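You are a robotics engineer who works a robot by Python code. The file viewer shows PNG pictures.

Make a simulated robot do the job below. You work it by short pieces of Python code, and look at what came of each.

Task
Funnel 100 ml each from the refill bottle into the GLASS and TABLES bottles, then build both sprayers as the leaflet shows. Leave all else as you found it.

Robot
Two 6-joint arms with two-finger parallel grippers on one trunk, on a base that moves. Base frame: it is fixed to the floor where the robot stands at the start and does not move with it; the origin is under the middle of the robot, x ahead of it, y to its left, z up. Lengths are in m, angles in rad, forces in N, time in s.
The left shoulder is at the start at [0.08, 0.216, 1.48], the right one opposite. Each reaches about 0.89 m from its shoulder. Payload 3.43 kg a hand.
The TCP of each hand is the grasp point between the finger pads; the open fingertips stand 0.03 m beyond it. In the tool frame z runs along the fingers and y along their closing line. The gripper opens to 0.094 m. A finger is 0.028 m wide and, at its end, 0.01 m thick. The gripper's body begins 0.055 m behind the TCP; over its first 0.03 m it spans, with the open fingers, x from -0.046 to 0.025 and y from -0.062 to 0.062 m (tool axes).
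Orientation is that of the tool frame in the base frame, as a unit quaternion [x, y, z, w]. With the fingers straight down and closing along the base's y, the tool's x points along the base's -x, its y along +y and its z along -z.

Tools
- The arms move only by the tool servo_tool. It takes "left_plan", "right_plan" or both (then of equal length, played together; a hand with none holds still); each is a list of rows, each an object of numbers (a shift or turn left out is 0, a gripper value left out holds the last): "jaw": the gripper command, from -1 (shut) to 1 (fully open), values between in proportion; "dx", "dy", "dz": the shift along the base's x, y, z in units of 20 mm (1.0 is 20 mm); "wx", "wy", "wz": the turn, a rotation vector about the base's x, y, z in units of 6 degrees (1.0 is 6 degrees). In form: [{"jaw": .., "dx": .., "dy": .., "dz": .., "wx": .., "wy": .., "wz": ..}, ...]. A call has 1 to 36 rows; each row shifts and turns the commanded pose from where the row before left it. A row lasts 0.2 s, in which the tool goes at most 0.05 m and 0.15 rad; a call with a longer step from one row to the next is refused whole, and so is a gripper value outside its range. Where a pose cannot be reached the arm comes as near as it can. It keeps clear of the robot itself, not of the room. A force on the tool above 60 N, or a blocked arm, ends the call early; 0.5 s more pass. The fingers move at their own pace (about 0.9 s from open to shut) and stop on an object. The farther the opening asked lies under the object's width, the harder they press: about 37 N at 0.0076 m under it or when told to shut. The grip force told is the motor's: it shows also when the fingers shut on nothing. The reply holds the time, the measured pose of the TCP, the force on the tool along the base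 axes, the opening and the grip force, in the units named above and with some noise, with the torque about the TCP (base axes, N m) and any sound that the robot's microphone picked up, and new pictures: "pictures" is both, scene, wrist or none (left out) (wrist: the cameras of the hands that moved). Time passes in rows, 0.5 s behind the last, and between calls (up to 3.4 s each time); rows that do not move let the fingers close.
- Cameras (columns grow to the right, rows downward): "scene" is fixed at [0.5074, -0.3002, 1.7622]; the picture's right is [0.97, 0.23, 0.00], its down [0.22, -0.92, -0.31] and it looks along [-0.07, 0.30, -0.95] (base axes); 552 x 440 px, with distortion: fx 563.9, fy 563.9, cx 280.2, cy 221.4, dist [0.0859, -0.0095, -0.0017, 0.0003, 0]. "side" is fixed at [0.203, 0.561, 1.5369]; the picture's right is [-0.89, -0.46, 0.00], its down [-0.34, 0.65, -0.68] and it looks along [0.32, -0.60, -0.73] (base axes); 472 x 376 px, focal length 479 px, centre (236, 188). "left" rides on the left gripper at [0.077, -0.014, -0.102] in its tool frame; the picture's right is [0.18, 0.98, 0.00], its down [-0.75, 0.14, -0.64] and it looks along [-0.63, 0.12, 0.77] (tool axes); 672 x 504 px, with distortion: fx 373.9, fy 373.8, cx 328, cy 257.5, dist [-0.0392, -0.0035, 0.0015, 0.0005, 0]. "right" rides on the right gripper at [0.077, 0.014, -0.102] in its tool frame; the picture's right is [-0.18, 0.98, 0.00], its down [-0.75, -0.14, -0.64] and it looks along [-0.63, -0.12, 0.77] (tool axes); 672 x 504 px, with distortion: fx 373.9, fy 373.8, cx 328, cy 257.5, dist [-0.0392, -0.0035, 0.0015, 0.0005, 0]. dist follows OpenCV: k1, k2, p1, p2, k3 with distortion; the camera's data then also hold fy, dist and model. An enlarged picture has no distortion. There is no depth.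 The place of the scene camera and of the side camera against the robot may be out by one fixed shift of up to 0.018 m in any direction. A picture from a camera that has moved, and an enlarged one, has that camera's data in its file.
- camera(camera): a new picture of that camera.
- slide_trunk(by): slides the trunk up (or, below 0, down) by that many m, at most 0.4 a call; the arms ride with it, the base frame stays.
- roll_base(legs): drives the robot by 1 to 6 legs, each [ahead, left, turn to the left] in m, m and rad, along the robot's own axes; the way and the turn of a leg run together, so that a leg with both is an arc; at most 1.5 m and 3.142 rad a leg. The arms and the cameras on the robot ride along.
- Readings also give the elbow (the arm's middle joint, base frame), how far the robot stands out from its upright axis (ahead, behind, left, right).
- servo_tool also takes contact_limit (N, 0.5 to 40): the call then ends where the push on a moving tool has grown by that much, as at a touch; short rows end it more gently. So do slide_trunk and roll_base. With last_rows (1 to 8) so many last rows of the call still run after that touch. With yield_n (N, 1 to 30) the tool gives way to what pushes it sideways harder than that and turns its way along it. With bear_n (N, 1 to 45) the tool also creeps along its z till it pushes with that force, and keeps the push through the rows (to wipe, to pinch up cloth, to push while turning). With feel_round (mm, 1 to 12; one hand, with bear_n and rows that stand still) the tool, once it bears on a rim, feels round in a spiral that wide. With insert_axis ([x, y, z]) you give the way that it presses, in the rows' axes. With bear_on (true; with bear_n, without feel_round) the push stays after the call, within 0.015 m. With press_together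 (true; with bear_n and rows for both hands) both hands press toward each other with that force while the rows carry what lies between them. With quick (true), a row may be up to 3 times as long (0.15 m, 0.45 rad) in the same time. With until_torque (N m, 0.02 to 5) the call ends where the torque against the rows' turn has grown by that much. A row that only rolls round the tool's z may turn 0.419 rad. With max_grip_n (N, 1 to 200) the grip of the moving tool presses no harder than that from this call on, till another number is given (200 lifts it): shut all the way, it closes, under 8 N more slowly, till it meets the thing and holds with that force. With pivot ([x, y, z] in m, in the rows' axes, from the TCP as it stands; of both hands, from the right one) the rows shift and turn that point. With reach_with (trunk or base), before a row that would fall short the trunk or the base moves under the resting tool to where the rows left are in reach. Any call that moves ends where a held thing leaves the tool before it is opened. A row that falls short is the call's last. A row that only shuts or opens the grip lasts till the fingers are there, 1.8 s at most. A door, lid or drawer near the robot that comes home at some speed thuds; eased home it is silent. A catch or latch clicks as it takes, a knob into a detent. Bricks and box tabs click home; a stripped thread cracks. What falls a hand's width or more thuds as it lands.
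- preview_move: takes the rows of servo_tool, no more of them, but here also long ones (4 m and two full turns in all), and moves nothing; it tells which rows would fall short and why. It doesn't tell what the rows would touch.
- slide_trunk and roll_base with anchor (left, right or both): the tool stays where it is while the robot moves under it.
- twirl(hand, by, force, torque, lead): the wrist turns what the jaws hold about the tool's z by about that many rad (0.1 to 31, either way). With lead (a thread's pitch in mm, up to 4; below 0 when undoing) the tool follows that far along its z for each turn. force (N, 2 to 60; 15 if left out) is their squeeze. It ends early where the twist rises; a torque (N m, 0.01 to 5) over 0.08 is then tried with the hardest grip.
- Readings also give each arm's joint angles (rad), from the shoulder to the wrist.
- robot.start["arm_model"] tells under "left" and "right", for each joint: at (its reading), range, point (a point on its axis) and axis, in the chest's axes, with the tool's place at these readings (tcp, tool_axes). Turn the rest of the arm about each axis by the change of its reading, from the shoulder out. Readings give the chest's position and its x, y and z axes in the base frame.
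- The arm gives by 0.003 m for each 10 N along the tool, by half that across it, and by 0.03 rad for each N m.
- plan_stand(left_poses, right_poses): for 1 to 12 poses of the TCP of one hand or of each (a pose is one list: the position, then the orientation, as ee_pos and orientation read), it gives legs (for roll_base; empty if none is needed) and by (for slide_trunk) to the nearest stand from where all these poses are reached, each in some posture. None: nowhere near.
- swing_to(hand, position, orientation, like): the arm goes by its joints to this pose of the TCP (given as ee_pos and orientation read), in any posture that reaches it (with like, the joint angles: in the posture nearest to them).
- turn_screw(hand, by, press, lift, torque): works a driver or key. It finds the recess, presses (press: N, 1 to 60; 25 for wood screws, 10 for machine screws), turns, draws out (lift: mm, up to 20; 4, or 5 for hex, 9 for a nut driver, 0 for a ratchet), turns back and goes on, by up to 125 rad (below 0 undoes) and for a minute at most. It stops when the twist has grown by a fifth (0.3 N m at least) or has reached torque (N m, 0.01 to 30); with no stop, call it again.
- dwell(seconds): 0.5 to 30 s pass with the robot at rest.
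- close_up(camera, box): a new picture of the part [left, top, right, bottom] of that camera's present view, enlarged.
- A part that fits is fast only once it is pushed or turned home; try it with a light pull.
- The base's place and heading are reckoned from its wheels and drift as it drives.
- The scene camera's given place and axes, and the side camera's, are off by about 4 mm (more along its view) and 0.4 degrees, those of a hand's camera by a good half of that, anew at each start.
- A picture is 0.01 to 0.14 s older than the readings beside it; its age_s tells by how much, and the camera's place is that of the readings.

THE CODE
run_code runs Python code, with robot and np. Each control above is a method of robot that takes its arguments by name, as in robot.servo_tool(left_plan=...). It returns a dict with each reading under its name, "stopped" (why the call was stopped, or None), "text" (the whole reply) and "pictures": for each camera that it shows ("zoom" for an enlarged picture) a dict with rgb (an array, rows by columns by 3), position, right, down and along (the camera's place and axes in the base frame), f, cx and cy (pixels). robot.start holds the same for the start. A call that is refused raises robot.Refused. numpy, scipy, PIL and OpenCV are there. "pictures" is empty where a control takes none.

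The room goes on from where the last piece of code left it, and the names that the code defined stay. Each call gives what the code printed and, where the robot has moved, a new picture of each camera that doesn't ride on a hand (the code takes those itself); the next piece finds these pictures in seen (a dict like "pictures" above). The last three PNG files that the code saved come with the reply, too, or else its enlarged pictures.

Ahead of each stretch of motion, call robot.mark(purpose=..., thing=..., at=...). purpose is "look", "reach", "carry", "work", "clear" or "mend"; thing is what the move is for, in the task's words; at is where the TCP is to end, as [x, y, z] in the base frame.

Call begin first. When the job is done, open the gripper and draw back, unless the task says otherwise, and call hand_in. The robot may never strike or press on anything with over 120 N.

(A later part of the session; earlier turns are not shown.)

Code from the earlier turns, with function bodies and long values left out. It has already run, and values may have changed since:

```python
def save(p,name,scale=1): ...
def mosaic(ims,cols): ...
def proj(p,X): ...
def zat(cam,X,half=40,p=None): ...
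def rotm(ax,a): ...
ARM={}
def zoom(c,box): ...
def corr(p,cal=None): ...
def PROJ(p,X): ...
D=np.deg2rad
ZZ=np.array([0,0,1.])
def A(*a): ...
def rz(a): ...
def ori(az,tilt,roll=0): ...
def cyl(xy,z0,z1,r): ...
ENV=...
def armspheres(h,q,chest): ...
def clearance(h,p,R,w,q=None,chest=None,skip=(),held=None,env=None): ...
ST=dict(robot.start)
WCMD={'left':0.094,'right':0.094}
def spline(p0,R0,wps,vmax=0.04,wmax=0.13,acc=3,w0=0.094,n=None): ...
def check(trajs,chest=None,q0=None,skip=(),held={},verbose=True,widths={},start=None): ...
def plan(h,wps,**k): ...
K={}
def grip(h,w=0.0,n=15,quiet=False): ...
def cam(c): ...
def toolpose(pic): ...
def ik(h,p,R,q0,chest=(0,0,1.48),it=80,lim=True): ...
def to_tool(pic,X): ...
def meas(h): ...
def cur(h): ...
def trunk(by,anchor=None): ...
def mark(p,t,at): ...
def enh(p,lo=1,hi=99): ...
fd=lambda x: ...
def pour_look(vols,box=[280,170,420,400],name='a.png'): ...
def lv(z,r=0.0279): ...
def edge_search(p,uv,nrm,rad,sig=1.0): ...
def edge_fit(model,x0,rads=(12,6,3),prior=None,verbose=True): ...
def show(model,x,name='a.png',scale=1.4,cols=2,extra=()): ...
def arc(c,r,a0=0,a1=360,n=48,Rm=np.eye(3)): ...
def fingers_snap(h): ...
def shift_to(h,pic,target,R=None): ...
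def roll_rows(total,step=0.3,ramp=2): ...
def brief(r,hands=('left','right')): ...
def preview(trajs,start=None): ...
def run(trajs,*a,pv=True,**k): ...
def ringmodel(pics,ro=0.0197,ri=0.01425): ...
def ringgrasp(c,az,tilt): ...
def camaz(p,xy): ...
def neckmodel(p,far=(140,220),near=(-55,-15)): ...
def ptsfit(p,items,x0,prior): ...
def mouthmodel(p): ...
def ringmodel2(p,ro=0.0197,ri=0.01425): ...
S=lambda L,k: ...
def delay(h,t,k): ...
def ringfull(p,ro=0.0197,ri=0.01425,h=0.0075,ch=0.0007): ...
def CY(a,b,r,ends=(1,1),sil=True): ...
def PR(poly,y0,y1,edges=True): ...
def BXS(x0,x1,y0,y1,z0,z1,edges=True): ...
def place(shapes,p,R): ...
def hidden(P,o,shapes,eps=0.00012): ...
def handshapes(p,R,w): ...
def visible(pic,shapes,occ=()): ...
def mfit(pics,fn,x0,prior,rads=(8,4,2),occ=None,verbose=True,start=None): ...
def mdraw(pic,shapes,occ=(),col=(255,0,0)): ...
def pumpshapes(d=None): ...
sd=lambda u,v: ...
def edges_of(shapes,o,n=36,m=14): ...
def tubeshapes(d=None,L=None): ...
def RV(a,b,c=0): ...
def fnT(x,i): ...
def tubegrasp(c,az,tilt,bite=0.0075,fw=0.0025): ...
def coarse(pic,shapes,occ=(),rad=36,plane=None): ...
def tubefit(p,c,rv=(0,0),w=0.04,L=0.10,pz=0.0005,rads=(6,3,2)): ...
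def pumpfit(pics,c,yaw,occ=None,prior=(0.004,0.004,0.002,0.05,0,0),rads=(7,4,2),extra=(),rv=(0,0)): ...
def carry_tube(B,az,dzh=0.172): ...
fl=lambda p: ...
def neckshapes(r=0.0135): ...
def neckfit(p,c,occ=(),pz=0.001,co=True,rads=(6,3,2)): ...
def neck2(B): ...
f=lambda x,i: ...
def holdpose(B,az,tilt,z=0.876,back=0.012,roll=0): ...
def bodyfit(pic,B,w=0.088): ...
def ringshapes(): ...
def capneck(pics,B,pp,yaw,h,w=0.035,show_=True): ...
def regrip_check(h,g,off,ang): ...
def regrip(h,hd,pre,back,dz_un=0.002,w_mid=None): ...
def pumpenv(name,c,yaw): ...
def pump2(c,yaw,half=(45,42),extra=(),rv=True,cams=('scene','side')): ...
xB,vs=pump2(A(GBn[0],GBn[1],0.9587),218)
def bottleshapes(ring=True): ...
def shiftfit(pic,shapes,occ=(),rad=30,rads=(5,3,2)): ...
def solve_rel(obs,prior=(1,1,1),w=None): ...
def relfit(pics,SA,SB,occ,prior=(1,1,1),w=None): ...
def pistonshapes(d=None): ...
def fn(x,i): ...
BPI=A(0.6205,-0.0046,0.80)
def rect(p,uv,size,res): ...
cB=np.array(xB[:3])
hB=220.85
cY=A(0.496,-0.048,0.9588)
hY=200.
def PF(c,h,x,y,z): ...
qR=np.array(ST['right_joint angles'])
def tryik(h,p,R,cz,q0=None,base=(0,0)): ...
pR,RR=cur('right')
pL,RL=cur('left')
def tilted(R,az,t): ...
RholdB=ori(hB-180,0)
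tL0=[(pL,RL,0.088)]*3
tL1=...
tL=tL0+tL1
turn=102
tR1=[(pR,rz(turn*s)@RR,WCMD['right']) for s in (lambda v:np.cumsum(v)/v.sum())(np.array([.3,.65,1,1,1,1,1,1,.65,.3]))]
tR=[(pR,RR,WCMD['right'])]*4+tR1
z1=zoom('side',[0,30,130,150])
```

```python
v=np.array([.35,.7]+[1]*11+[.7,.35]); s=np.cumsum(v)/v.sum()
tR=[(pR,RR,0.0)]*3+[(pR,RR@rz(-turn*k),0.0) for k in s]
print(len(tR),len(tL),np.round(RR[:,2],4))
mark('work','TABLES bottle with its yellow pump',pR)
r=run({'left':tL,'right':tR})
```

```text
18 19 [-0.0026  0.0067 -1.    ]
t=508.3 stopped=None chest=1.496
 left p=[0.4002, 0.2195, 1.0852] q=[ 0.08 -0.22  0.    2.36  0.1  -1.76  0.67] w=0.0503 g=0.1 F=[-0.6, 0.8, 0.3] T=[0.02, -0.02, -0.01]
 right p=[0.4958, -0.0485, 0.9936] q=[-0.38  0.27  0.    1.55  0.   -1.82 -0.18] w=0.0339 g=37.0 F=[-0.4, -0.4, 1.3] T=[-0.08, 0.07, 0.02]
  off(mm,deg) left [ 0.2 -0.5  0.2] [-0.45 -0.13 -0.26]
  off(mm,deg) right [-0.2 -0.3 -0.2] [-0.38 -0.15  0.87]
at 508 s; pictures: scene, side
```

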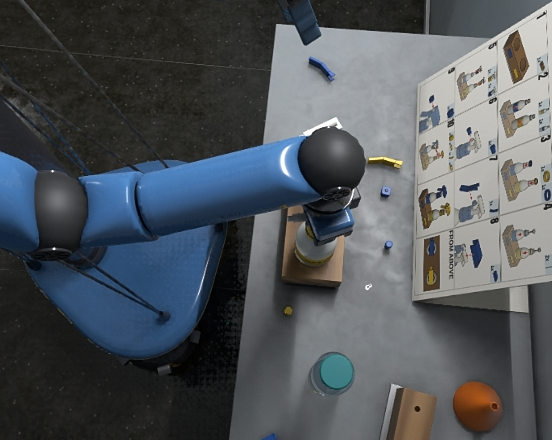

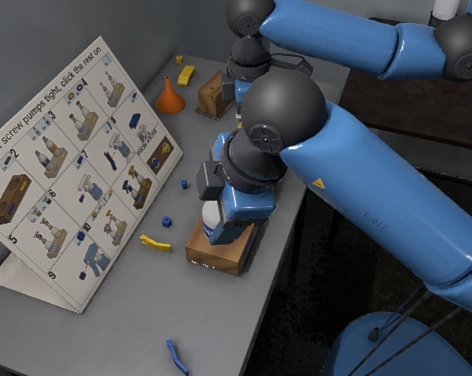

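```python
pl=cam('left'); pr=cam('right')
save(mosaic([pl['rgb'],pr['rgb']],2),'a.png')
zs=[]
for nm,X,hf in (('l113_btrig',A(0.432,0.317,0.81),55),('l113_ytrig',A(0.59,0.152,0.81),45),('l113_noz',A(0.5991,0.0942,0.81),25),('l113_pump',cB+A(0,0,0.04),70)):
    print(nm,np.round(proj(pl,X)))
    K[nm]=zat('left',X,hf,pl); zs.append(enh(K[nm])['rgb'])
save(mosaic(zs,2),'b.png')
```

```text
l113_btrig [461. 120.]
l113_ytrig [248.  61.]
l113_noz [203.  17.]
l113_pump [111. -20.]
at 513 s; pictures: a.png, b.png
```

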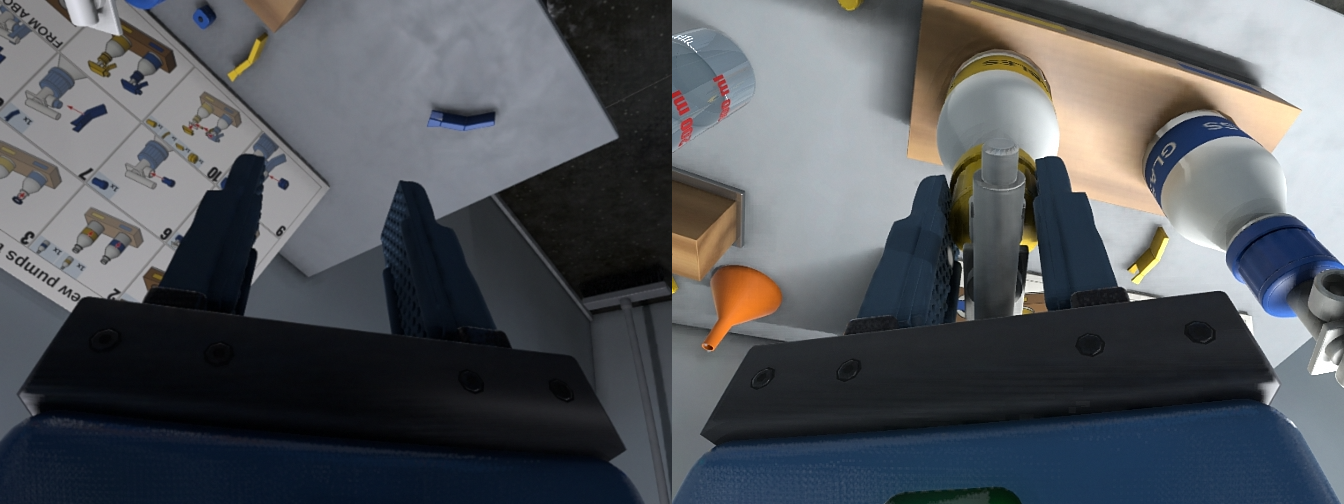

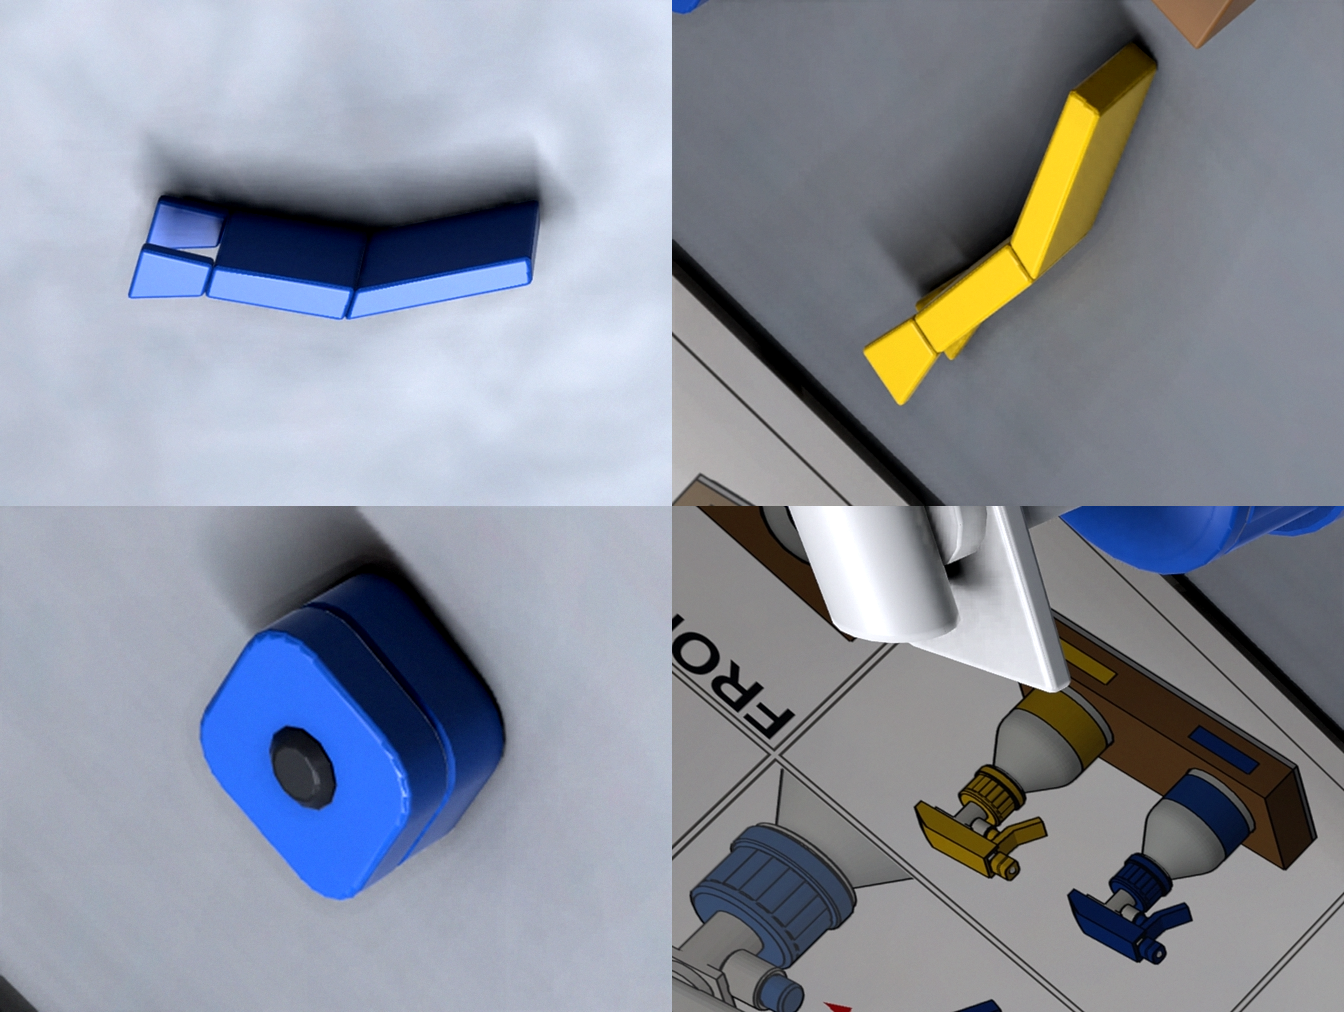

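```python
pumpenv('ypump',cY,200)
pR,RR=cur('right'); d20=rz(20)@A(1,0,0)
Rp=ori(80,0); PP=A(BPI[0],BPI[1],0.8445)
tR=[(pR,RR,0.055)]*2+spline(pR,RR,[(pR+0.045*d20+A(0,0,0.002),RR,0.055),(A(0.60,-0.010,0.992),ori(62,0),0.04),(PP+A(0,0,0.095+0.030),Rp,0.03)],w0=0.055)
q,st=check({'right':tR},skip=('Tneck','Tfl'))
print(preview({'right':tR}))
dz=-0.095
ch=np.array(ST['chest position'])+ZZ*dz
for h,(p,R,w) in (('right',st['right']),('left',(*cur('left'),0.05))):
    print(h,clearance(h,p+ZZ*dz,R,w,q[h],ch)[:4])
qq,e=ik('right',PP,Rp,q['right'],ch); print(e,qq,clearance('right',PP,Rp,0.03,qq,ch)[:5])
```

```text
rows 12 {'right': {'err': 0.0, 'dq': 0.13, 'marg': 0.19, 'err_i': 11, 'dq_i': 9, 'j': (5, 1)}} armarm (0.1831, 'leftbody', 'rightbody', 0)
  near: [('r', 'ypump', 0.0068, 'finger', 2), ('r', 'ypump3', 0.0137, 'finger', 0), ('r', 'ypump2', 0.0171, 'finger', 2), ('r', 'Tsh', 0.0286, 'finger', 0), ('r', 'Tbody', 0.0709, 'finger', 9)]
  q: {'right': array([-0.37,  0.73,  0.  ,  0.71,  0.  , -1.44, -1.02])}
every row is in reach
right [(0.0206, 'ypump2', 'fore'), (0.0264, 'bpiston', 'finger'), (0.0311, 'leaflet', 'finger'), (0.0356, 'ypump3', 'fore')]
left [(0.0869, 'Gsh', 'finger'), (0.0871, 'Gfl', 'finger'), (0.0891, 'Gbody', 'finger'), (0.0902, 'bpump', 'finger')]
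7.96062050527831e-06 [-0.3731  0.8077  0.      0.4658  0.0002 -1.2737 -1.0233] [(0.0086, 'bpiston', 'finger'), (0.0087, 'ypump2', 'fore'), (0.0145, 'table', 'finger'), (0.0166, 'leaflet', 'finger'), (0.0221, 'ypump3', 'fore')]
at 517 s; pictures: scene, side
```

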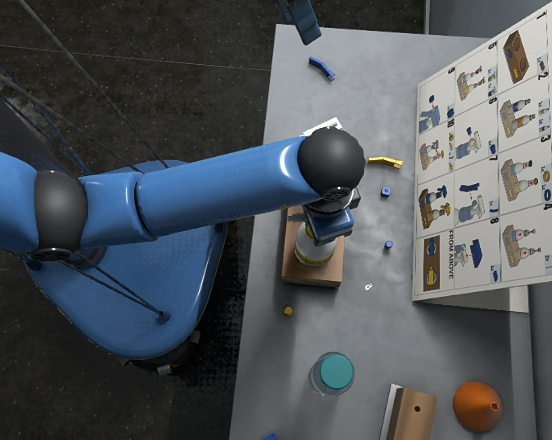

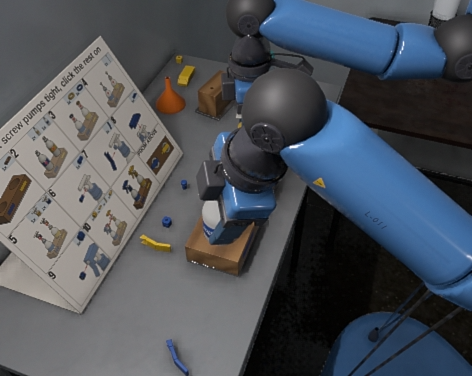

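```python
for cz in (1.39,1.40,1.405,1.41,1.413):
    ch=A(0,-0.001,cz); qq,e=ik('right',PP,Rp,q['right'],ch); print(cz,round(e,4),np.round(qq,2),clearance('right',PP,Rp,0.03,qq,ch,skip=('bpiston','table'))[:3])
ch=A(0,-0.001,1.405); qq,e=ik('right',PP,Rp,q['right'],ch); S_,N_=armspheres('right',qq,ch); print(np.round(S_,3),N_)
# overlay present arm spheres on the side picture
ps=cam('side'); S_,N_=armspheres('right',np.array(ST['right_joint angles']),np.array(ST['chest position']))
import cv2
im=cv2.resize(ps['rgb'],None,fx=3,fy=3,interpolation=cv2.INTER_CUBIC); c=corr(ps)
for s in S_:
    u=PROJ(ps,s[:3]); d=(s[:3]-c['position'])@c['along']; cv2.circle(im,(int(u[0]*3+1),int(u[1]*3+1)),int(3*c['f']*s[3]/d),(255,0,0),1)
save({'rgb':im},'a.png')
```

```text
1.39 0.0 [-0.37  0.77  0.    0.57  0.   -1.34 -1.02] [(0.0029, 'ypump2', 'fore'), (0.016, 'ypump3', 'fore'), (0.0166, 'leaflet', 'finger')]
1.4 0.0 [-0.37  0.81  0.    0.47  0.   -1.28 -1.02] [(0.0083, 'ypump2', 'fore'), (0.0166, 'leaflet', 'finger'), (0.0216, 'ypump3', 'fore')]
1.405 0.0 [-0.37  0.83  0.    0.4   0.   -1.24 -1.02] [(0.012, 'ypump2', 'fore'), (0.0166, 'leaflet', 'finger'), (0.0254, 'ypump3', 'fore')]
1.41 0.0 [-0.37  0.89  0.    0.27  0.   -1.16 -1.02] [(0.0166, 'leaflet', 'finger'), (0.0184, 'ypump2', 'fore'), (0.0319, 'ypump3', 'fore')]
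1.413 0.0012 [-0.37  0.89  0.    0.25  0.   -1.14 -1.02] [(0.0166, 'leaflet', 'finger'), (0.0196, 'ypump2', 'fore'), (0.0332, 'ypump3', 'fore')]
[[ 0.62  -0.005  0.99   0.04 ]
 [ 0.62  -0.005  1.01   0.043]
 [ 0.62  -0.005  1.03   0.045]
 [ 0.62  -0.005  1.05   0.048]
 [ 0.621 -0.005  1.05   0.046]
 [ 0.583 -0.019  1.064  0.048]
 [ 0.545 -0.034  1.078  0.049]
 [ 0.507 -0.049  1.092  0.051]
 [ 0.469 -0.064  1.106  0.052]
 [ 0.431 -0.079  1.121  0.054]
 [ 0.392 -0.094  1.155  0.062]
 [ 0.353 -0.11   1.189  0.062]
 [ 0.312 -0.126  1.221  0.06 ]
 [ 0.265 -0.144  1.258  0.06 ]
 [ 0.219 -0.162  1.295  0.06 ]
 [ 0.173 -0.18   1.332  0.06 ]
 [ 0.126 -0.198  1.368  0.06 ]
 [ 0.08  -0.217  1.405  0.06 ]] ['wrist', 'wrist', 'wrist', 'wrist', 'fore', 'fore', 'fore', 'fore', 'fore', 'fore', 'elbow', 'elbow', 'upper', 'upper', 'upper', 'upper', 'upper', 'upper']
at 520 s; pictures: a.png
```

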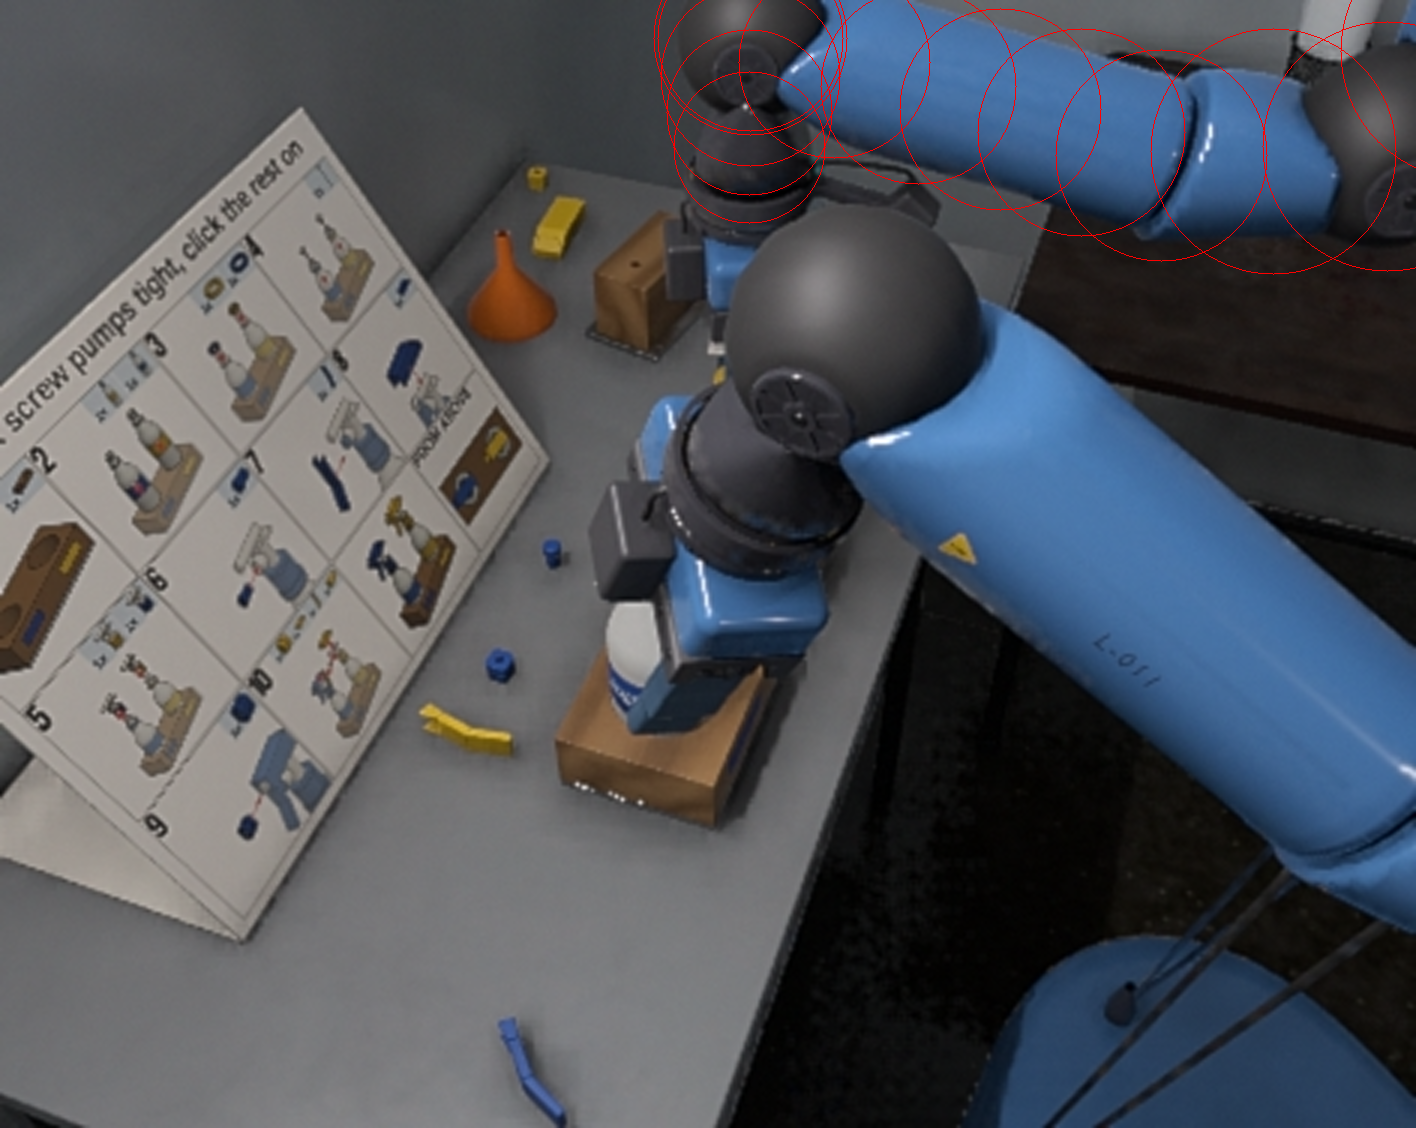

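```python
mark('reach','blue piston',PP)
tR=[(pR,RR,0.055)]*2+spline(pR,RR,[(pR+0.045*d20+A(0,0,0.002),RR,0.055),(A(0.60,-0.010,0.992),ori(62,0),0.04),(PP+A(0,0,0.093+0.030),Rp,0.028)],w0=0.055)
r=run({'right':tR})
r=trunk(-0.093)
pr=cam('right'); z=zat('right',A(BPI[0],BPI[1],0.812),45,pr)
save(mosaic([pr['rgb'],enh(z)['rgb']],2),'a.png')
```

```text
t=524.7 stopped=None chest=1.496
 right p=[0.6198, -0.0055, 0.9682] q=[-0.37  0.73  0.    0.71  0.   -1.44 -1.03] w=0.0278 g=0.1 F=[0.1, -0.6, 0.3] T=[-0.03, 0.0, 0.0]
  off(mm,deg) right [-0.7 -0.9  0.7] [ 0.15 -0.18  0.59]
t=526.5 stopped=None chest=1.407
 left p=[0.3999, 0.2186, 0.9907] q=[ 0.07 -0.23  0.    2.36  0.1  -1.75  0.68] w=0.0503 g=0.2 F=[0.4, -0.7, -0.1] T=[0.02, 0.01, 0.03]
 right p=[0.6194, -0.0053, 0.8765] q=[-0.37  0.73  0.    0.7   0.   -1.43 -1.03] w=0.0278 g=0.1 F=[0.2, -0.7, 0.5] T=[0.02, 0.0, 0.0]
  off left [-0.2 -1.3 -4.8]
  off right [-0.9 -0.4 -1.6]
at 527 s; pictures: scene, side, a.png
```

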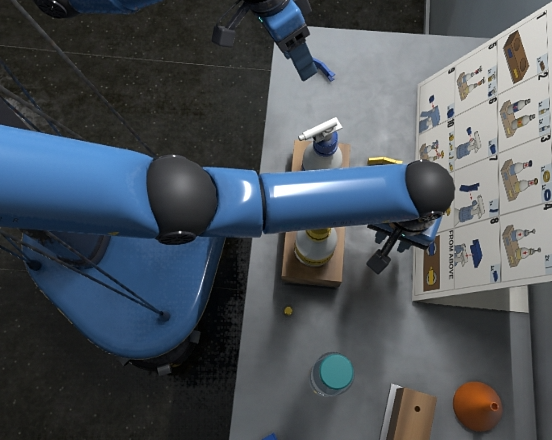

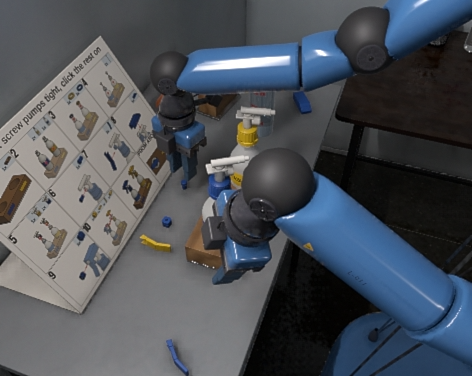

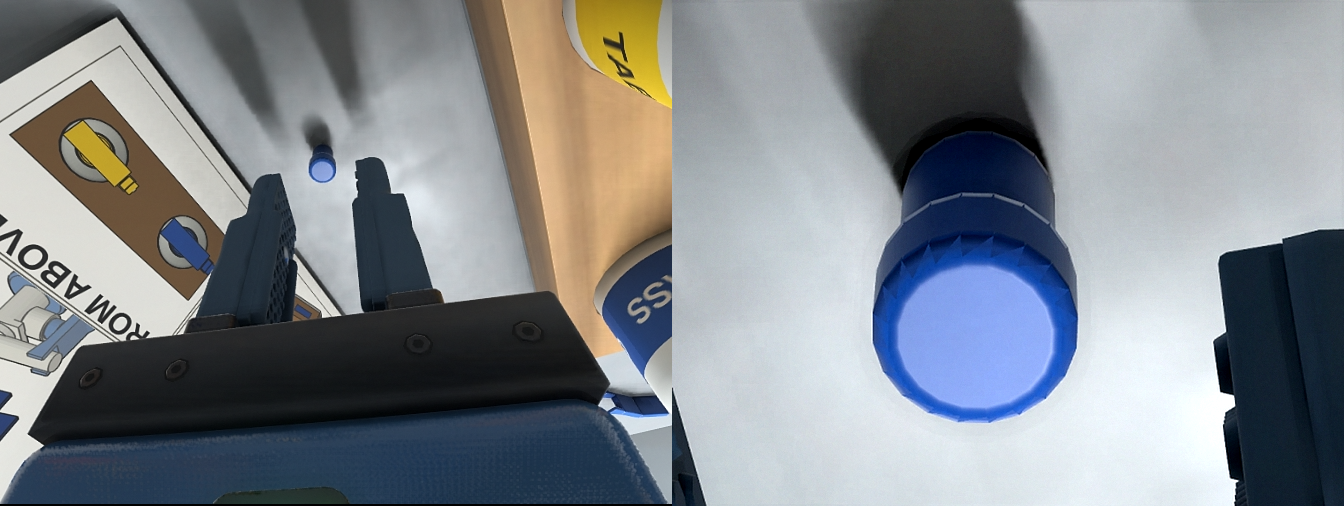

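```python
K['r114_pist']=z
def pist2(rs=0.0051,rh=0.0064,z1=0.0133,zc=0.019,rt=0.005,z2=0.020):
    return [CY((0,0,0.0005),(0,0,z1),rs,ends=(1,0)),CY((0,0,z1),(0,0,zc),rh,ends=(1,1)),CY((0,0,zc),(0,0,z2),rt,ends=(0,1),sil=False)]
pics=[z,K['r50_pist'],K['r36_pist']]
for p_ in pics: print(np.round(corr(p_)['position'],3))
d,_=shiftfit(z,place(pist2(),A(BPI[0],BPI[1],0.7995),np.eye(3)),rad=60); print(d*1000)
o=corr(z)['position']; X=A(BPI[0],BPI[1],0.8115)+d; X=o+(X-o)*(0.8115-o[2])/(X-o)[2]; print(X)
fn=lambda x,i:place(pist2(*x[2:]),A(x[0],x[1],0.7995),np.eye(3))
x=mfit([z],fn,[X[0],X[1],0.0051,0.0064,0.0133,0.019,0.005,0.020],[.003,.003,.001,.001,.002,.002,.001,.002],rads=(14,8,4,2)); print(np.round(x*1000,2))
save(mdraw(enh(z),fn(x,0)),'a.png',2)
print(to_tool(z,A(x[0],x[1],0.8195)),meas('right')[0],cur('right')[0],meas('right')[1][:,2])
```

```text
[ 0.592 -0.079  0.977]
[ 0.66  -0.195  1.072]
[ 0.585 -0.328  1.072]
[ 1.4083 -0.0626  0.224 ]
[ 0.6219 -0.0046  0.8115]
mfit median px 0.08 n 98
[621.96  -4.54   5.15   6.45  13.05  19.05   4.93  20.12]
[-0.0004 -0.0018  0.0563] [ 0.6194 -0.0053  0.8765] [ 0.6198 -0.0051  0.8773] [ 0.0015  0.0013 -1.    ]
at 527 s; pictures: a.png
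```

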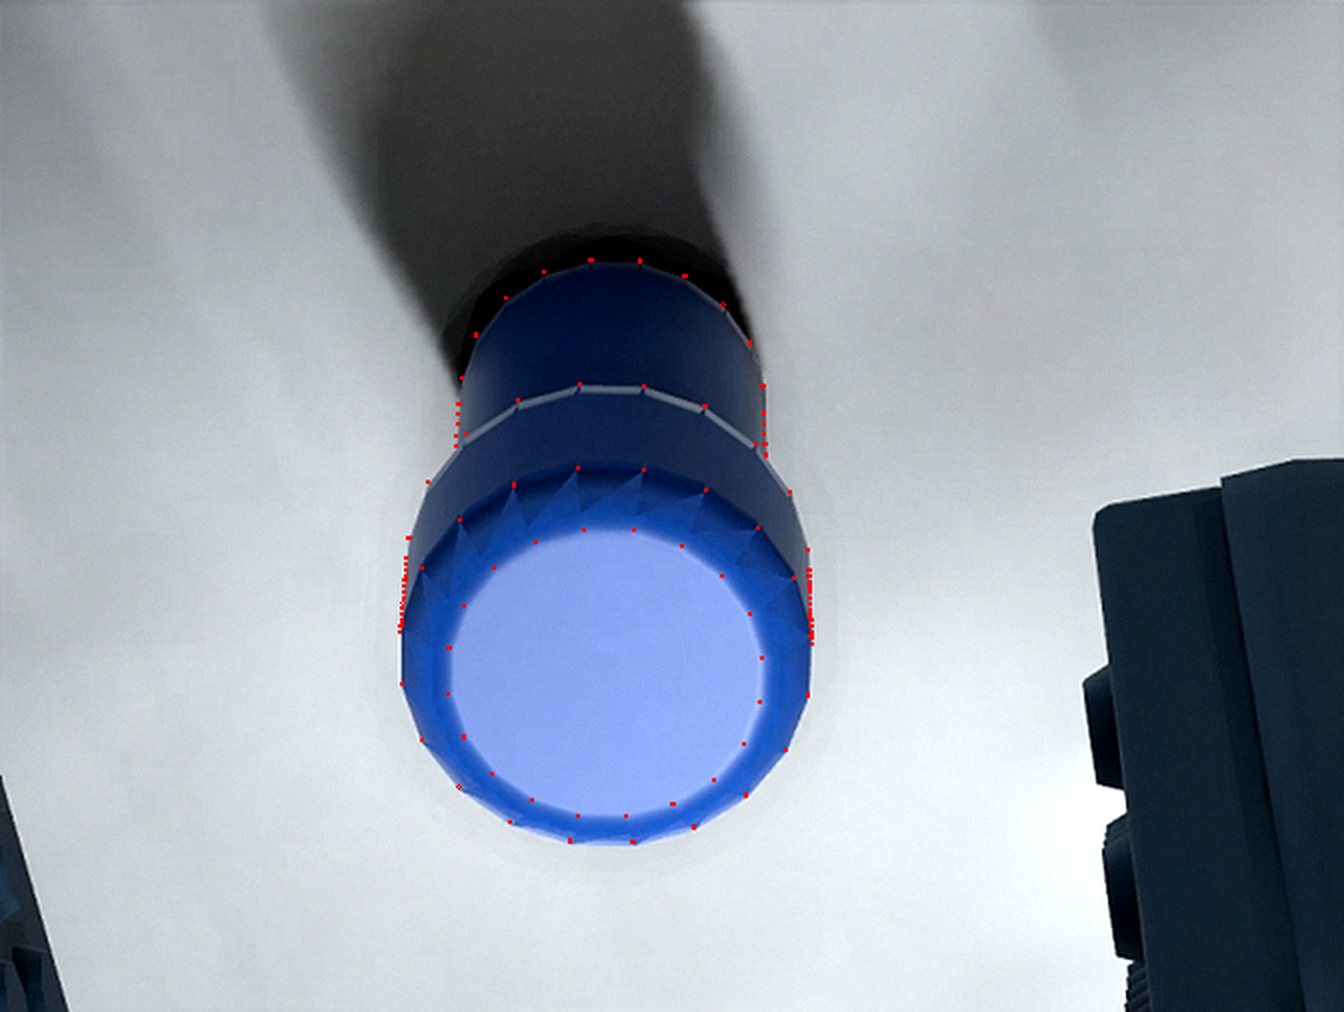

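```python
PS=pist2(0.00515,0.00645,0.013,0.019,0.00493,0.020)
BPI=A(x[0],x[1]); 
pT,RT=toolpose(z); off=to_tool(z,A(x[0],x[1],0.8195))-A(0,-0.0008,0.0243)
pm,Rm=meas('right'); tgt=0.5*(pT+pm)+RT@off; print(tgt)
t=plan('right',[(tgt,Rp,0.024)],vmax=0.012,acc=2); print(len(t))
r=run({'right':t})
def pistfit(pic,p0,R0,occ=(),prior=(.003,.003,.002,0,0),rads=(14,8,4,2),rad=60):
    d,_=shiftfit(pic,place(PS,p0,R0),occ,rad=rad); p1=p0+d
    fn=lambda x,i:place(PS,p1+R0@x[:3],R0@RV(A(x[3],x[4],0)))
    x=mfit([pic],fn,[0]*5,prior,rads=rads[1:],occ=[occ]); return p1+R0@x[:3],R0@RV(A(x[3],x[4],0))
z=zat('right',A(*BPI,0.812),45); pT,RT=toolpose(z); oc=handshapes(pT,RT,ST['right_width'])
p_,R_=pistfit(z,A(*BPI,0.7995),np.eye(3),oc); print('base',p_,'top in tool',to_tool(z,p_+A(0,0,0.02)))
save(mdraw(enh(z),place(PS,p_,R_),oc),'a.png')
```

```text
[ 0.6208 -0.0047  0.8442]
4
t=531.9 stopped=None chest=1.403
 right p=[0.6204, -0.0054, 0.8412] q=[-0.37  0.83  0.    0.4   0.   -1.23 -1.02] w=0.0241 g=0.0 F=[0.2, -0.2, -0.1] T=[0.0, -0.01, -0.03]
  off(mm,deg) right [-0.4 -0.7 -3. ] [0.01 0.16 0.02]
Traceback (most recent call last):
  File "code186", line 12, in <module>
    p_,R_=pistfit(z,A(*BPI,0.7995),np.eye(3),oc); print('base',p_,'top in tool',to_tool(z,p_+A(0,0,0.02)))
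          ~~~~~~~^^^^^^^^^^^^^^^^^^^^^^^^^^^^^^^
  File "code186", line 10, in pistfit
    x=mfit([pic],fn,[0]*5,prior,rads=rads[1:],occ=[occ]); return p1+R0@x[:3],R0@RV(A(x[3],x[4],0))
  File "code116", line 64, in mfit
    P,T,uv,ok=visible(p,fn(x,i),occ[i] if occ else ()); tg=PROJ(p,P+T*1e-4)-uv; tg/=np.linalg.norm(tg,axis=1)[:,None]+1e-12; nn=np.stack([-tg[:,1],tg[:,0]],1)
                        ~~^^^^^
  File "code186", line 9, in <lambda>
    fn=lambda x,i:place(PS,p1+R0@x[:3],R0@RV(A(x[3],x[4],0)))
                                          ~~^^^^^^^^^^^^^^^^
TypeError: RV() missing 1 required positional argument: 'b'
at 532 s; pictures: scene, side, 869_zoom.png
```

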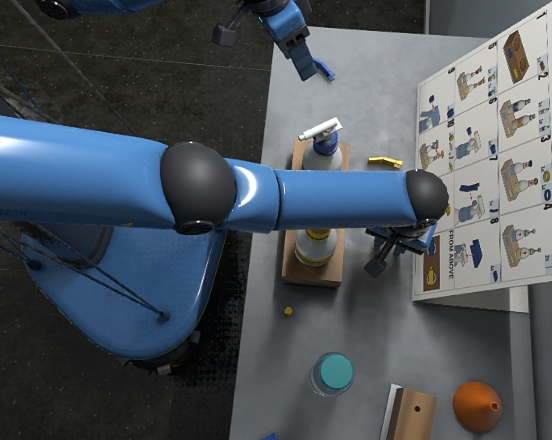

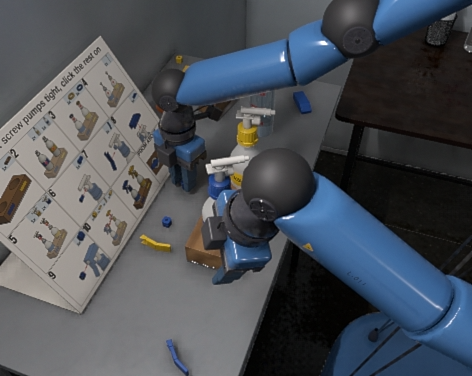

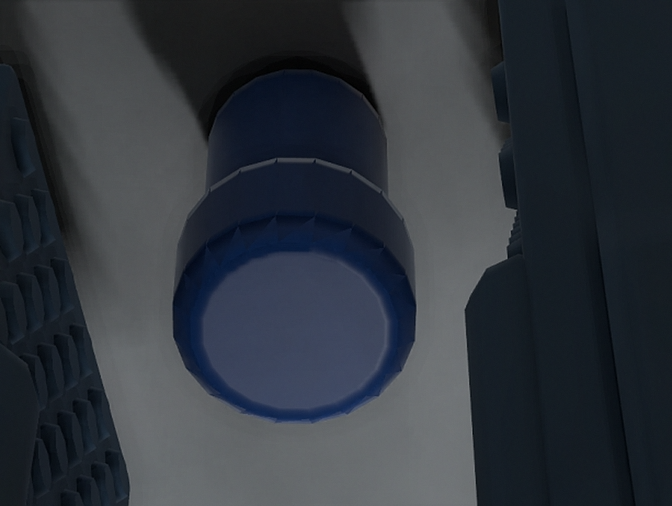

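```python
def pistfit(pic,p0,R0,occ=(),prior=(.003,.003,.003,0,0),rads=(8,4,2),rad=60):
    d,_=shiftfit(pic,place(PS,p0,R0),occ,rad=rad); p1=p0+d
    fn=lambda x,i:place(PS,p1+R0@x[:3],R0@RV(x[3],x[4]))
    x=mfit([pic],fn,[0]*5,prior,rads=rads,occ=[occ]); return p1+R0@x[:3],R0@RV(x[3],x[4])
p_,R_=pistfit(z,A(*BPI,0.7995),np.eye(3),oc); print('base',p_,'top in tool',to_tool(z,p_+A(0,0,0.02)),toolpose(z)[0])
save(mdraw(enh(z),place(PS,p_,R_),oc),'a.png')
```

```text
mfit median px 0.09 n 102
base [ 0.6228 -0.0062  0.7998] top in tool [ 0.0009 -0.0011  0.0227] [ 0.6219 -0.0051  0.8425]
at 532 s; pictures: a.png
```

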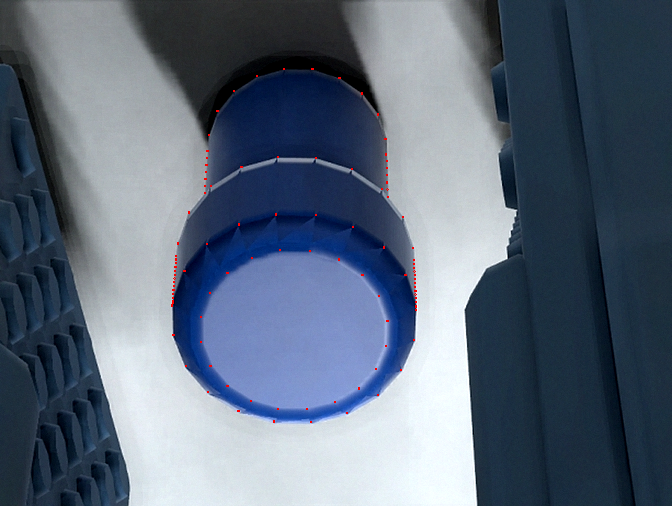

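```python
p,R=cur('right'); p2=p+A(0,0,0.002)
r=run({'right':[(p2,R,0.020),(p2,R,0.018)]},quiet=True,free=False)
r=grip('right',0.0,30)
z=zat('right',A(*BPI,0.812),45); pT,RT=toolpose(z); oc=handshapes(pT,RT,ST['right_width'])
p_,R_=pistfit(z,A(*BPI,0.7995),np.eye(3),oc,prior=(.003,.003,.003,0.03,0.03)); print('base',p_,R_[:,2],'top in tool',to_tool(z,p_+R_@A(0,0,0.02)),toolpose(z)[0])
save(mosaic([enh(z)['rgb'],mdraw(enh(z),place(PS,p_,R_),oc)['rgb']],2),'a.png')
```

```text
t=537.7 stopped=None chest=1.403
 right p=[0.6222, -0.005, 0.8449] q=[-0.37  0.82  0.    0.43  0.   -1.25 -1.03] w=0.0113 g=30.3 F=[-0.1, -0.3, 0.6] mean=[-0.34, 0.14, 0.15] T=[0.01, 0.03, 0.0]
mfit median px 0.11 n 41
base [ 0.6225 -0.0077  0.8005] [ 0.0002 -0.0013  1.    ] top in tool [ 0.0008 -0.0008  0.0251] [ 0.6219 -0.0068  0.8457]
at 538 s; pictures: scene, side, a.png
```

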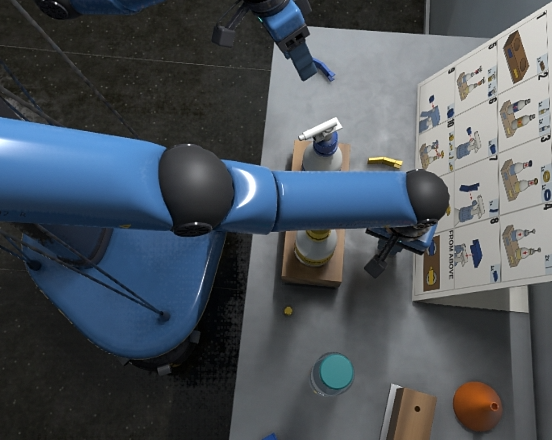

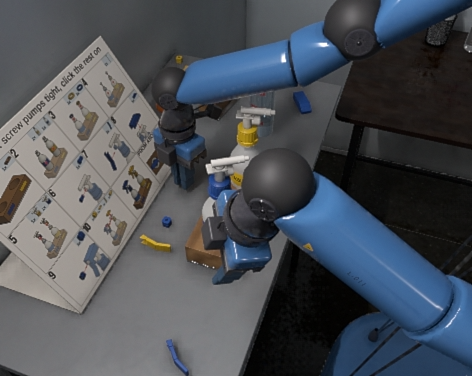

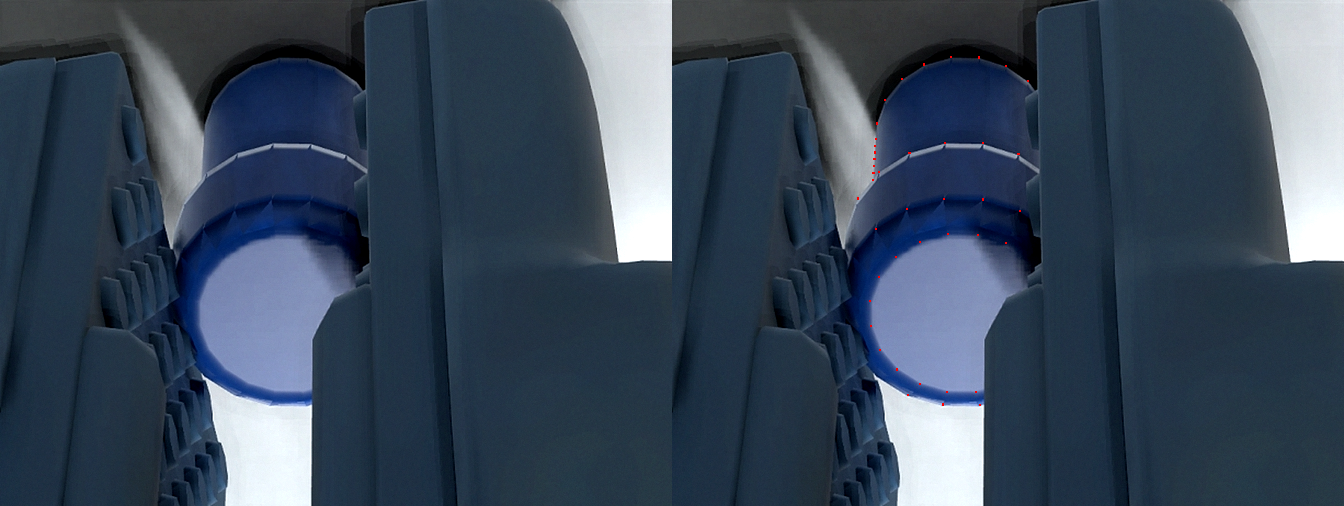

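```python
pT,RT=toolpose(z); pistT=(to_tool(z,p_),RT.T@R_); print(pistT[0],pistT[1][:,2])
SH={'right':A(0.08,-0.217),'left':A(0.08,0.215)}
def azof(h,p): d=np.array(p[:2])-SH[h]; return np.rad2deg(np.arctan2(d[1],d[0]))
hB2=180+azof('right',cB); print(hB2)
RholdB=ori(hB2-180,0); PholdB=PF(cB,hB2,-0.004,0,0.067)
RinsB=ori(hB2-180,90)
def instcp(c,h,R,xtip,zax,tipT): return PF(c,h,xtip,0,zax)-R@tipT
tipT=pistT[0]-A(0,-0.0008,0)
Ppre=instcp(cB,hB2,RinsB,0.034,0.0391,tipT); print(Ppre)
up=0.093
p0,R0=cur('right'); p0=p0+ZZ*up; pl0,Rl0=cur('left'); pl0=pl0+ZZ*up
W=[(A(0.612,-0.012,1.03),ori(62,10),0)]
for P_,tl in ((A(0.55,-0.028,1.098),28),(A(0.47,-0.025,1.105),46),(A(0.405,-0.003,1.075),66),(A(0.385,0.014,1.025),82)):
    W.append((P_,ori(azof('right',P_),tl),0))
W+=[(Ppre-0.02*RinsB[:,2],RinsB,0),(Ppre,RinsB,0)]
tR=spline(p0,R0,W,w0=0,vmax=0.04,wmax=0.13)
tL=spline(pl0,Rl0,[(PholdB+A(-0.02,0.035,0.062),tilted(RholdB,-15,14),0.05),(PholdB+A(0,0,0.035),tilted(RholdB,-15,5),0.046),(PholdB,RholdB,0.04)],w0=0.05,vmax=0.025)
ch=A(0,-0.001,1.496)
hp=np.array([[0,0,0.045],[0,0,0.035]])
q,st=check({'left':tL,'right':tR},chest=ch,start={'left':(pl0,Rl0,0.05),'right':(p0,R0,0.011)},widths={'right':0.011},held={'right':hp},skip=('bpiston',))
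print(len(tL),len(tR))
```

```text
[ 0.0009 -0.0008  0.0451] [-0.0013  0.0022 -1.    ]
217.63662304652925
[0.4144 0.0409 0.9987]
rows 20 {'left': {'err': 0.0, 'dq': 0.12, 'marg': 0.03, 'err_i': 19, 'dq_i': 7, 'j': (5, 7)}, 'right': {'err': 0.0, 'dq': 0.28, 'marg': 0.35, 'err_i': 19, 'dq_i': 16, 'j': (3, 12)}} armarm (-0.0058, 'leftcam', 'rightbody', 11)
  near: [('r', 'bpump2', 0.0014, 'finger', 19), ('l', 'bpump3', 0.009, 'finger', 8), ('r', 'bpump3', 0.0121, 'held', 19), ('l', 'bpump2', 0.0125, 'finger', 9), ('l', 'bpump', 0.0141, 'finger', 9), ('l', 'Gneck', 0.0173, 'finger', 9), ('r', 'bpump', 0.0234, 'held', 19)]
  q: {'left': array([-0.3 ,  0.2 ,  0.  ,  1.74,  0.  , -1.95,  0.96]), 'right': array([-0.66, -0.3 ,  0.  ,  1.53, -0.01,  0.34,  0.01])}
10 20
at 538 s; pictures: none, as the robot has not moved
```

```python
W=[(A(0.612,-0.012,1.03),ori(62,10),0)]
for P_,tl in ((A(0.55,-0.04,1.095),28),(A(0.47,-0.065,1.095),46),(A(0.405,-0.06,1.055),66),(A(0.38,-0.025,1.01),83)):
    W.append((P_,ori(azof('right',P_),tl),0))
W+=[(Ppre-0.028*RinsB[:,2]+A(0.002,-0.003,0),ori(37.4,90),0),(Ppre-0.012*RinsB[:,2],RinsB,0)]
tR=spline(p0,R0,W,w0=0,vmax=0.04,wmax=0.13)
q,st=check({'left':tL,'right':tR},chest=ch,start={'left':(pl0,Rl0,0.05),'right':(p0,R0,0.011)},widths={'right':0.011},held={'right':hp},skip=('bpiston',))
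qq=np.array(ST['right_joint angles'])
for t_ in tR:
    qq,e=ik('right',t_[0],t_[1],qq,ch); print(np.round(t_[0],3),np.round(qq,2),clearance('right',t_[0],t_[1],0.011,qq,ch,('bpiston',),hp)[0])
```

```text
rows 21 {'left': {'err': 0.0, 'dq': 0.12, 'marg': 0.03, 'err_i': 20, 'dq_i': 7, 'j': (5, 7)}, 'right': {'err': 0.0, 'dq': 0.28, 'marg': 0.34, 'err_i': 20, 'dq_i': 14, 'j': (3, 13)}} armarm (0.0222, 'rightbody', 'leftcam', 12)
  near: [('l', 'bpump3', 0.009, 'finger', 8), ('l', 'bpump2', 0.0125, 'finger', 9), ('r', 'bpump2', 0.013, 'finger', 20), ('l', 'bpump', 0.0141, 'finger', 9), ('l', 'Gneck', 0.0173, 'finger', 9), ('r', 'ypump2', 0.0186, 'finger', 14), ('r', 'bpump3', 0.0241, 'held', 20)]
  q: {'left': array([-0.3 ,  0.2 ,  0.  ,  1.74,  0.  , -1.95,  0.96]), 'right': array([-0.65, -0.33,  0.  ,  1.55, -0.01,  0.35,  0.01])}
[ 0.62  -0.006  0.951] [-0.37  0.75  0.    0.62  0.02 -1.35 -1.  ] (0.0506, 'ypump2', 'body')
[ 0.619 -0.007  0.976] [-0.35  0.68  0.    0.84  0.05 -1.47 -0.94] (0.0484, 'ypump2', 'body')
[ 0.616 -0.009  1.009] [-0.34  0.61  0.    1.06  0.09 -1.58 -0.84] (0.0565, 'ypump2', 'body')
[ 0.612 -0.012  1.032] [-0.32  0.56  0.    1.21  0.12 -1.63 -0.73] (0.0686, 'ypump2', 'body')
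[ 0.606 -0.016  1.048] [-0.32  0.51  0.    1.34  0.12 -1.65 -0.62] (0.0743, 'ypump2', 'finger')
[ 0.6   -0.019  1.062] [-0.32  0.46  0.    1.46  0.12 -1.66 -0.5 ] (0.0723, 'ypump2', 'finger')
[ 0.591 -0.023  1.075] [-0.32  0.4   0.    1.57  0.1  -1.66 -0.38] (0.0709, 'ypump2', 'finger')
[ 0.581 -0.028  1.085] [-0.33  0.35  0.    1.68  0.08 -1.65 -0.27] (0.0664, 'ypump2', 'finger')
[ 0.568 -0.033  1.092] [-0.34  0.29  0.    1.77  0.05 -1.64 -0.15] (0.0607, 'ypump2', 'finger')
[ 0.554 -0.039  1.095] [-0.36  0.23  0.    1.86  0.01 -1.61 -0.03] (0.0531, 'ypump2', 'finger')
[ 0.53  -0.048  1.095] [-0.36  0.1   0.    1.99  0.   -1.51 -0.01] (0.041, 'ypump2', 'finger')
[ 0.495 -0.061  1.095] [-0.36 -0.07  0.    2.13  0.01 -1.36 -0.01] (0.0365, 'ypump2', 'held')
[ 0.464 -0.065  1.094] [-0.37 -0.22  0.    2.22  0.   -1.17 -0.  ] (0.0392, 'ypump2', 'finger')
[ 0.438 -0.064  1.084] [-0.4  -0.36  0.    2.23  0.01 -0.92 -0.01] (0.0302, 'ypump2', 'finger')
[ 0.416 -0.062  1.066] [-0.43 -0.47  0.    2.18  0.01 -0.64 -0.  ] (0.0186, 'ypump2', 'finger')
[ 0.4   -0.058  1.049] [-0.45 -0.53  0.    2.09  0.05 -0.37 -0.05] (0.0203, 'ypump2', 'finger')
[ 0.387 -0.047  1.03 ] [-0.49 -0.54  0.    1.96  0.2  -0.12 -0.2 ] (0.03, 'ypump2', 'finger')
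[ 0.38  -0.029  1.013] [-0.55 -0.51  0.    1.82 -0.05  0.12  0.05] (0.0466, 'ypump2', 'finger')
[0.386 0.001 1.001] [-0.62 -0.43  0.    1.66 -0.01  0.29  0.01] (0.0363, 'bpump2', 'held')
[0.396 0.024 0.999] [-0.65 -0.36  0.    1.57 -0.02  0.35  0.02] (0.0169, 'bpump2', 'held')
[0.405 0.034 0.999] [-0.65 -0.33  0.    1.55 -0.01  0.35  0.01] (0.013, 'bpump2', 'finger')
at 538 s; pictures: none, as the robot has not moved
```

```python
mark('carry','blue piston',Ppre)
ENV.pop('bpiston')
r=trunk(0.093)
p0,R0=cur('right'); pl0,Rl0=cur('left')
W=[(A(0.612,-0.012,1.03),ori(62,10),0)]
for P_,tl in ((A(0.55,-0.04,1.095),28),(A(0.47,-0.068,1.097),46),(A(0.397,-0.064,1.06),66),(A(0.377,-0.028,1.012),83)):
    W.append((P_,ori(azof('right',P_),tl),0))
W+=[(Ppre-0.028*RinsB[:,2]+A(0.002,-0.003,0),ori(37.4,90),0),(Ppre-0.008*RinsB[:,2],RinsB,0)]
tR=spline(p0,R0,W,w0=0,vmax=0.04,wmax=0.13)
tL=spline(pl0,Rl0,[(PholdB+A(-0.02,0.035,0.062),tilted(RholdB,-15,14),0.05),(PholdB+A(0,0,0.035),tilted(RholdB,-15,5),0.046),(PholdB,RholdB,0.036)],w0=0.05,vmax=0.025)
tL=delay('left',tL,len(tR)-len(tL)-2)
q,st=check({'left':tL,'right':tR},widths={'right':0.011},held={'right':hp})
print(preview({'left':tL,'right':tR}))
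```

```text
t=539.9 stopped=None chest=1.496
 left p=[0.3979, 0.2189, 1.0838] q=[ 0.07 -0.22  0.    2.36  0.1  -1.76  0.68] w=0.0503 g=0.0 F=[-0.8, -0.2, 0.6] T=[0.0, 0.02, -0.02]
 right p=[0.6208, -0.0056, 0.9366] q=[-0.37  0.82  0.    0.44  0.   -1.26 -1.02] w=0.0113 g=30.8 F=[-0.2, -0.9, -0.1] T=[-0.02, -0.02, 0.0]
  off left [-2.1 -0.3 -2.3]
  off right [ 0.1 -0.7 -1.7]
rows 21 {'left': {'err': 0.0, 'dq': 0.12, 'marg': 0.04, 'err_i': 20, 'j': (5, 16), 'dq_i': 16}, 'right': {'err': 0.0, 'dq': 0.42, 'marg': 0.32, 'err_i': 20, 'dq_i': 17, 'j': (3, 13)}} armarm (0.0472, 'leftfinger', 'rightfinger', 20)
  near: [('l', 'bpump3', 0.007, 'finger', 18), ('r', 'bpump2', 0.009, 'finger', 20), ('l', 'bpump2', 0.0105, 'finger', 18), ('l', 'bpump', 0.014, 'finger', 18), ('l', 'Gneck', 0.0169, 'finger', 18), ('r', 'bpump3', 0.0201, 'held', 20), ('r', 'ypump2', 0.0259, 'held', 14)]
  q: {'left': array([-0.3 ,  0.2 ,  0.  ,  1.74,  0.  , -1.94,  0.96]), 'right': array([-0.65, -0.32,  0.  ,  1.54, -0.01,  0.34,  0.01])}
every row is in reach
at 541 s; pictures: scene, side
```

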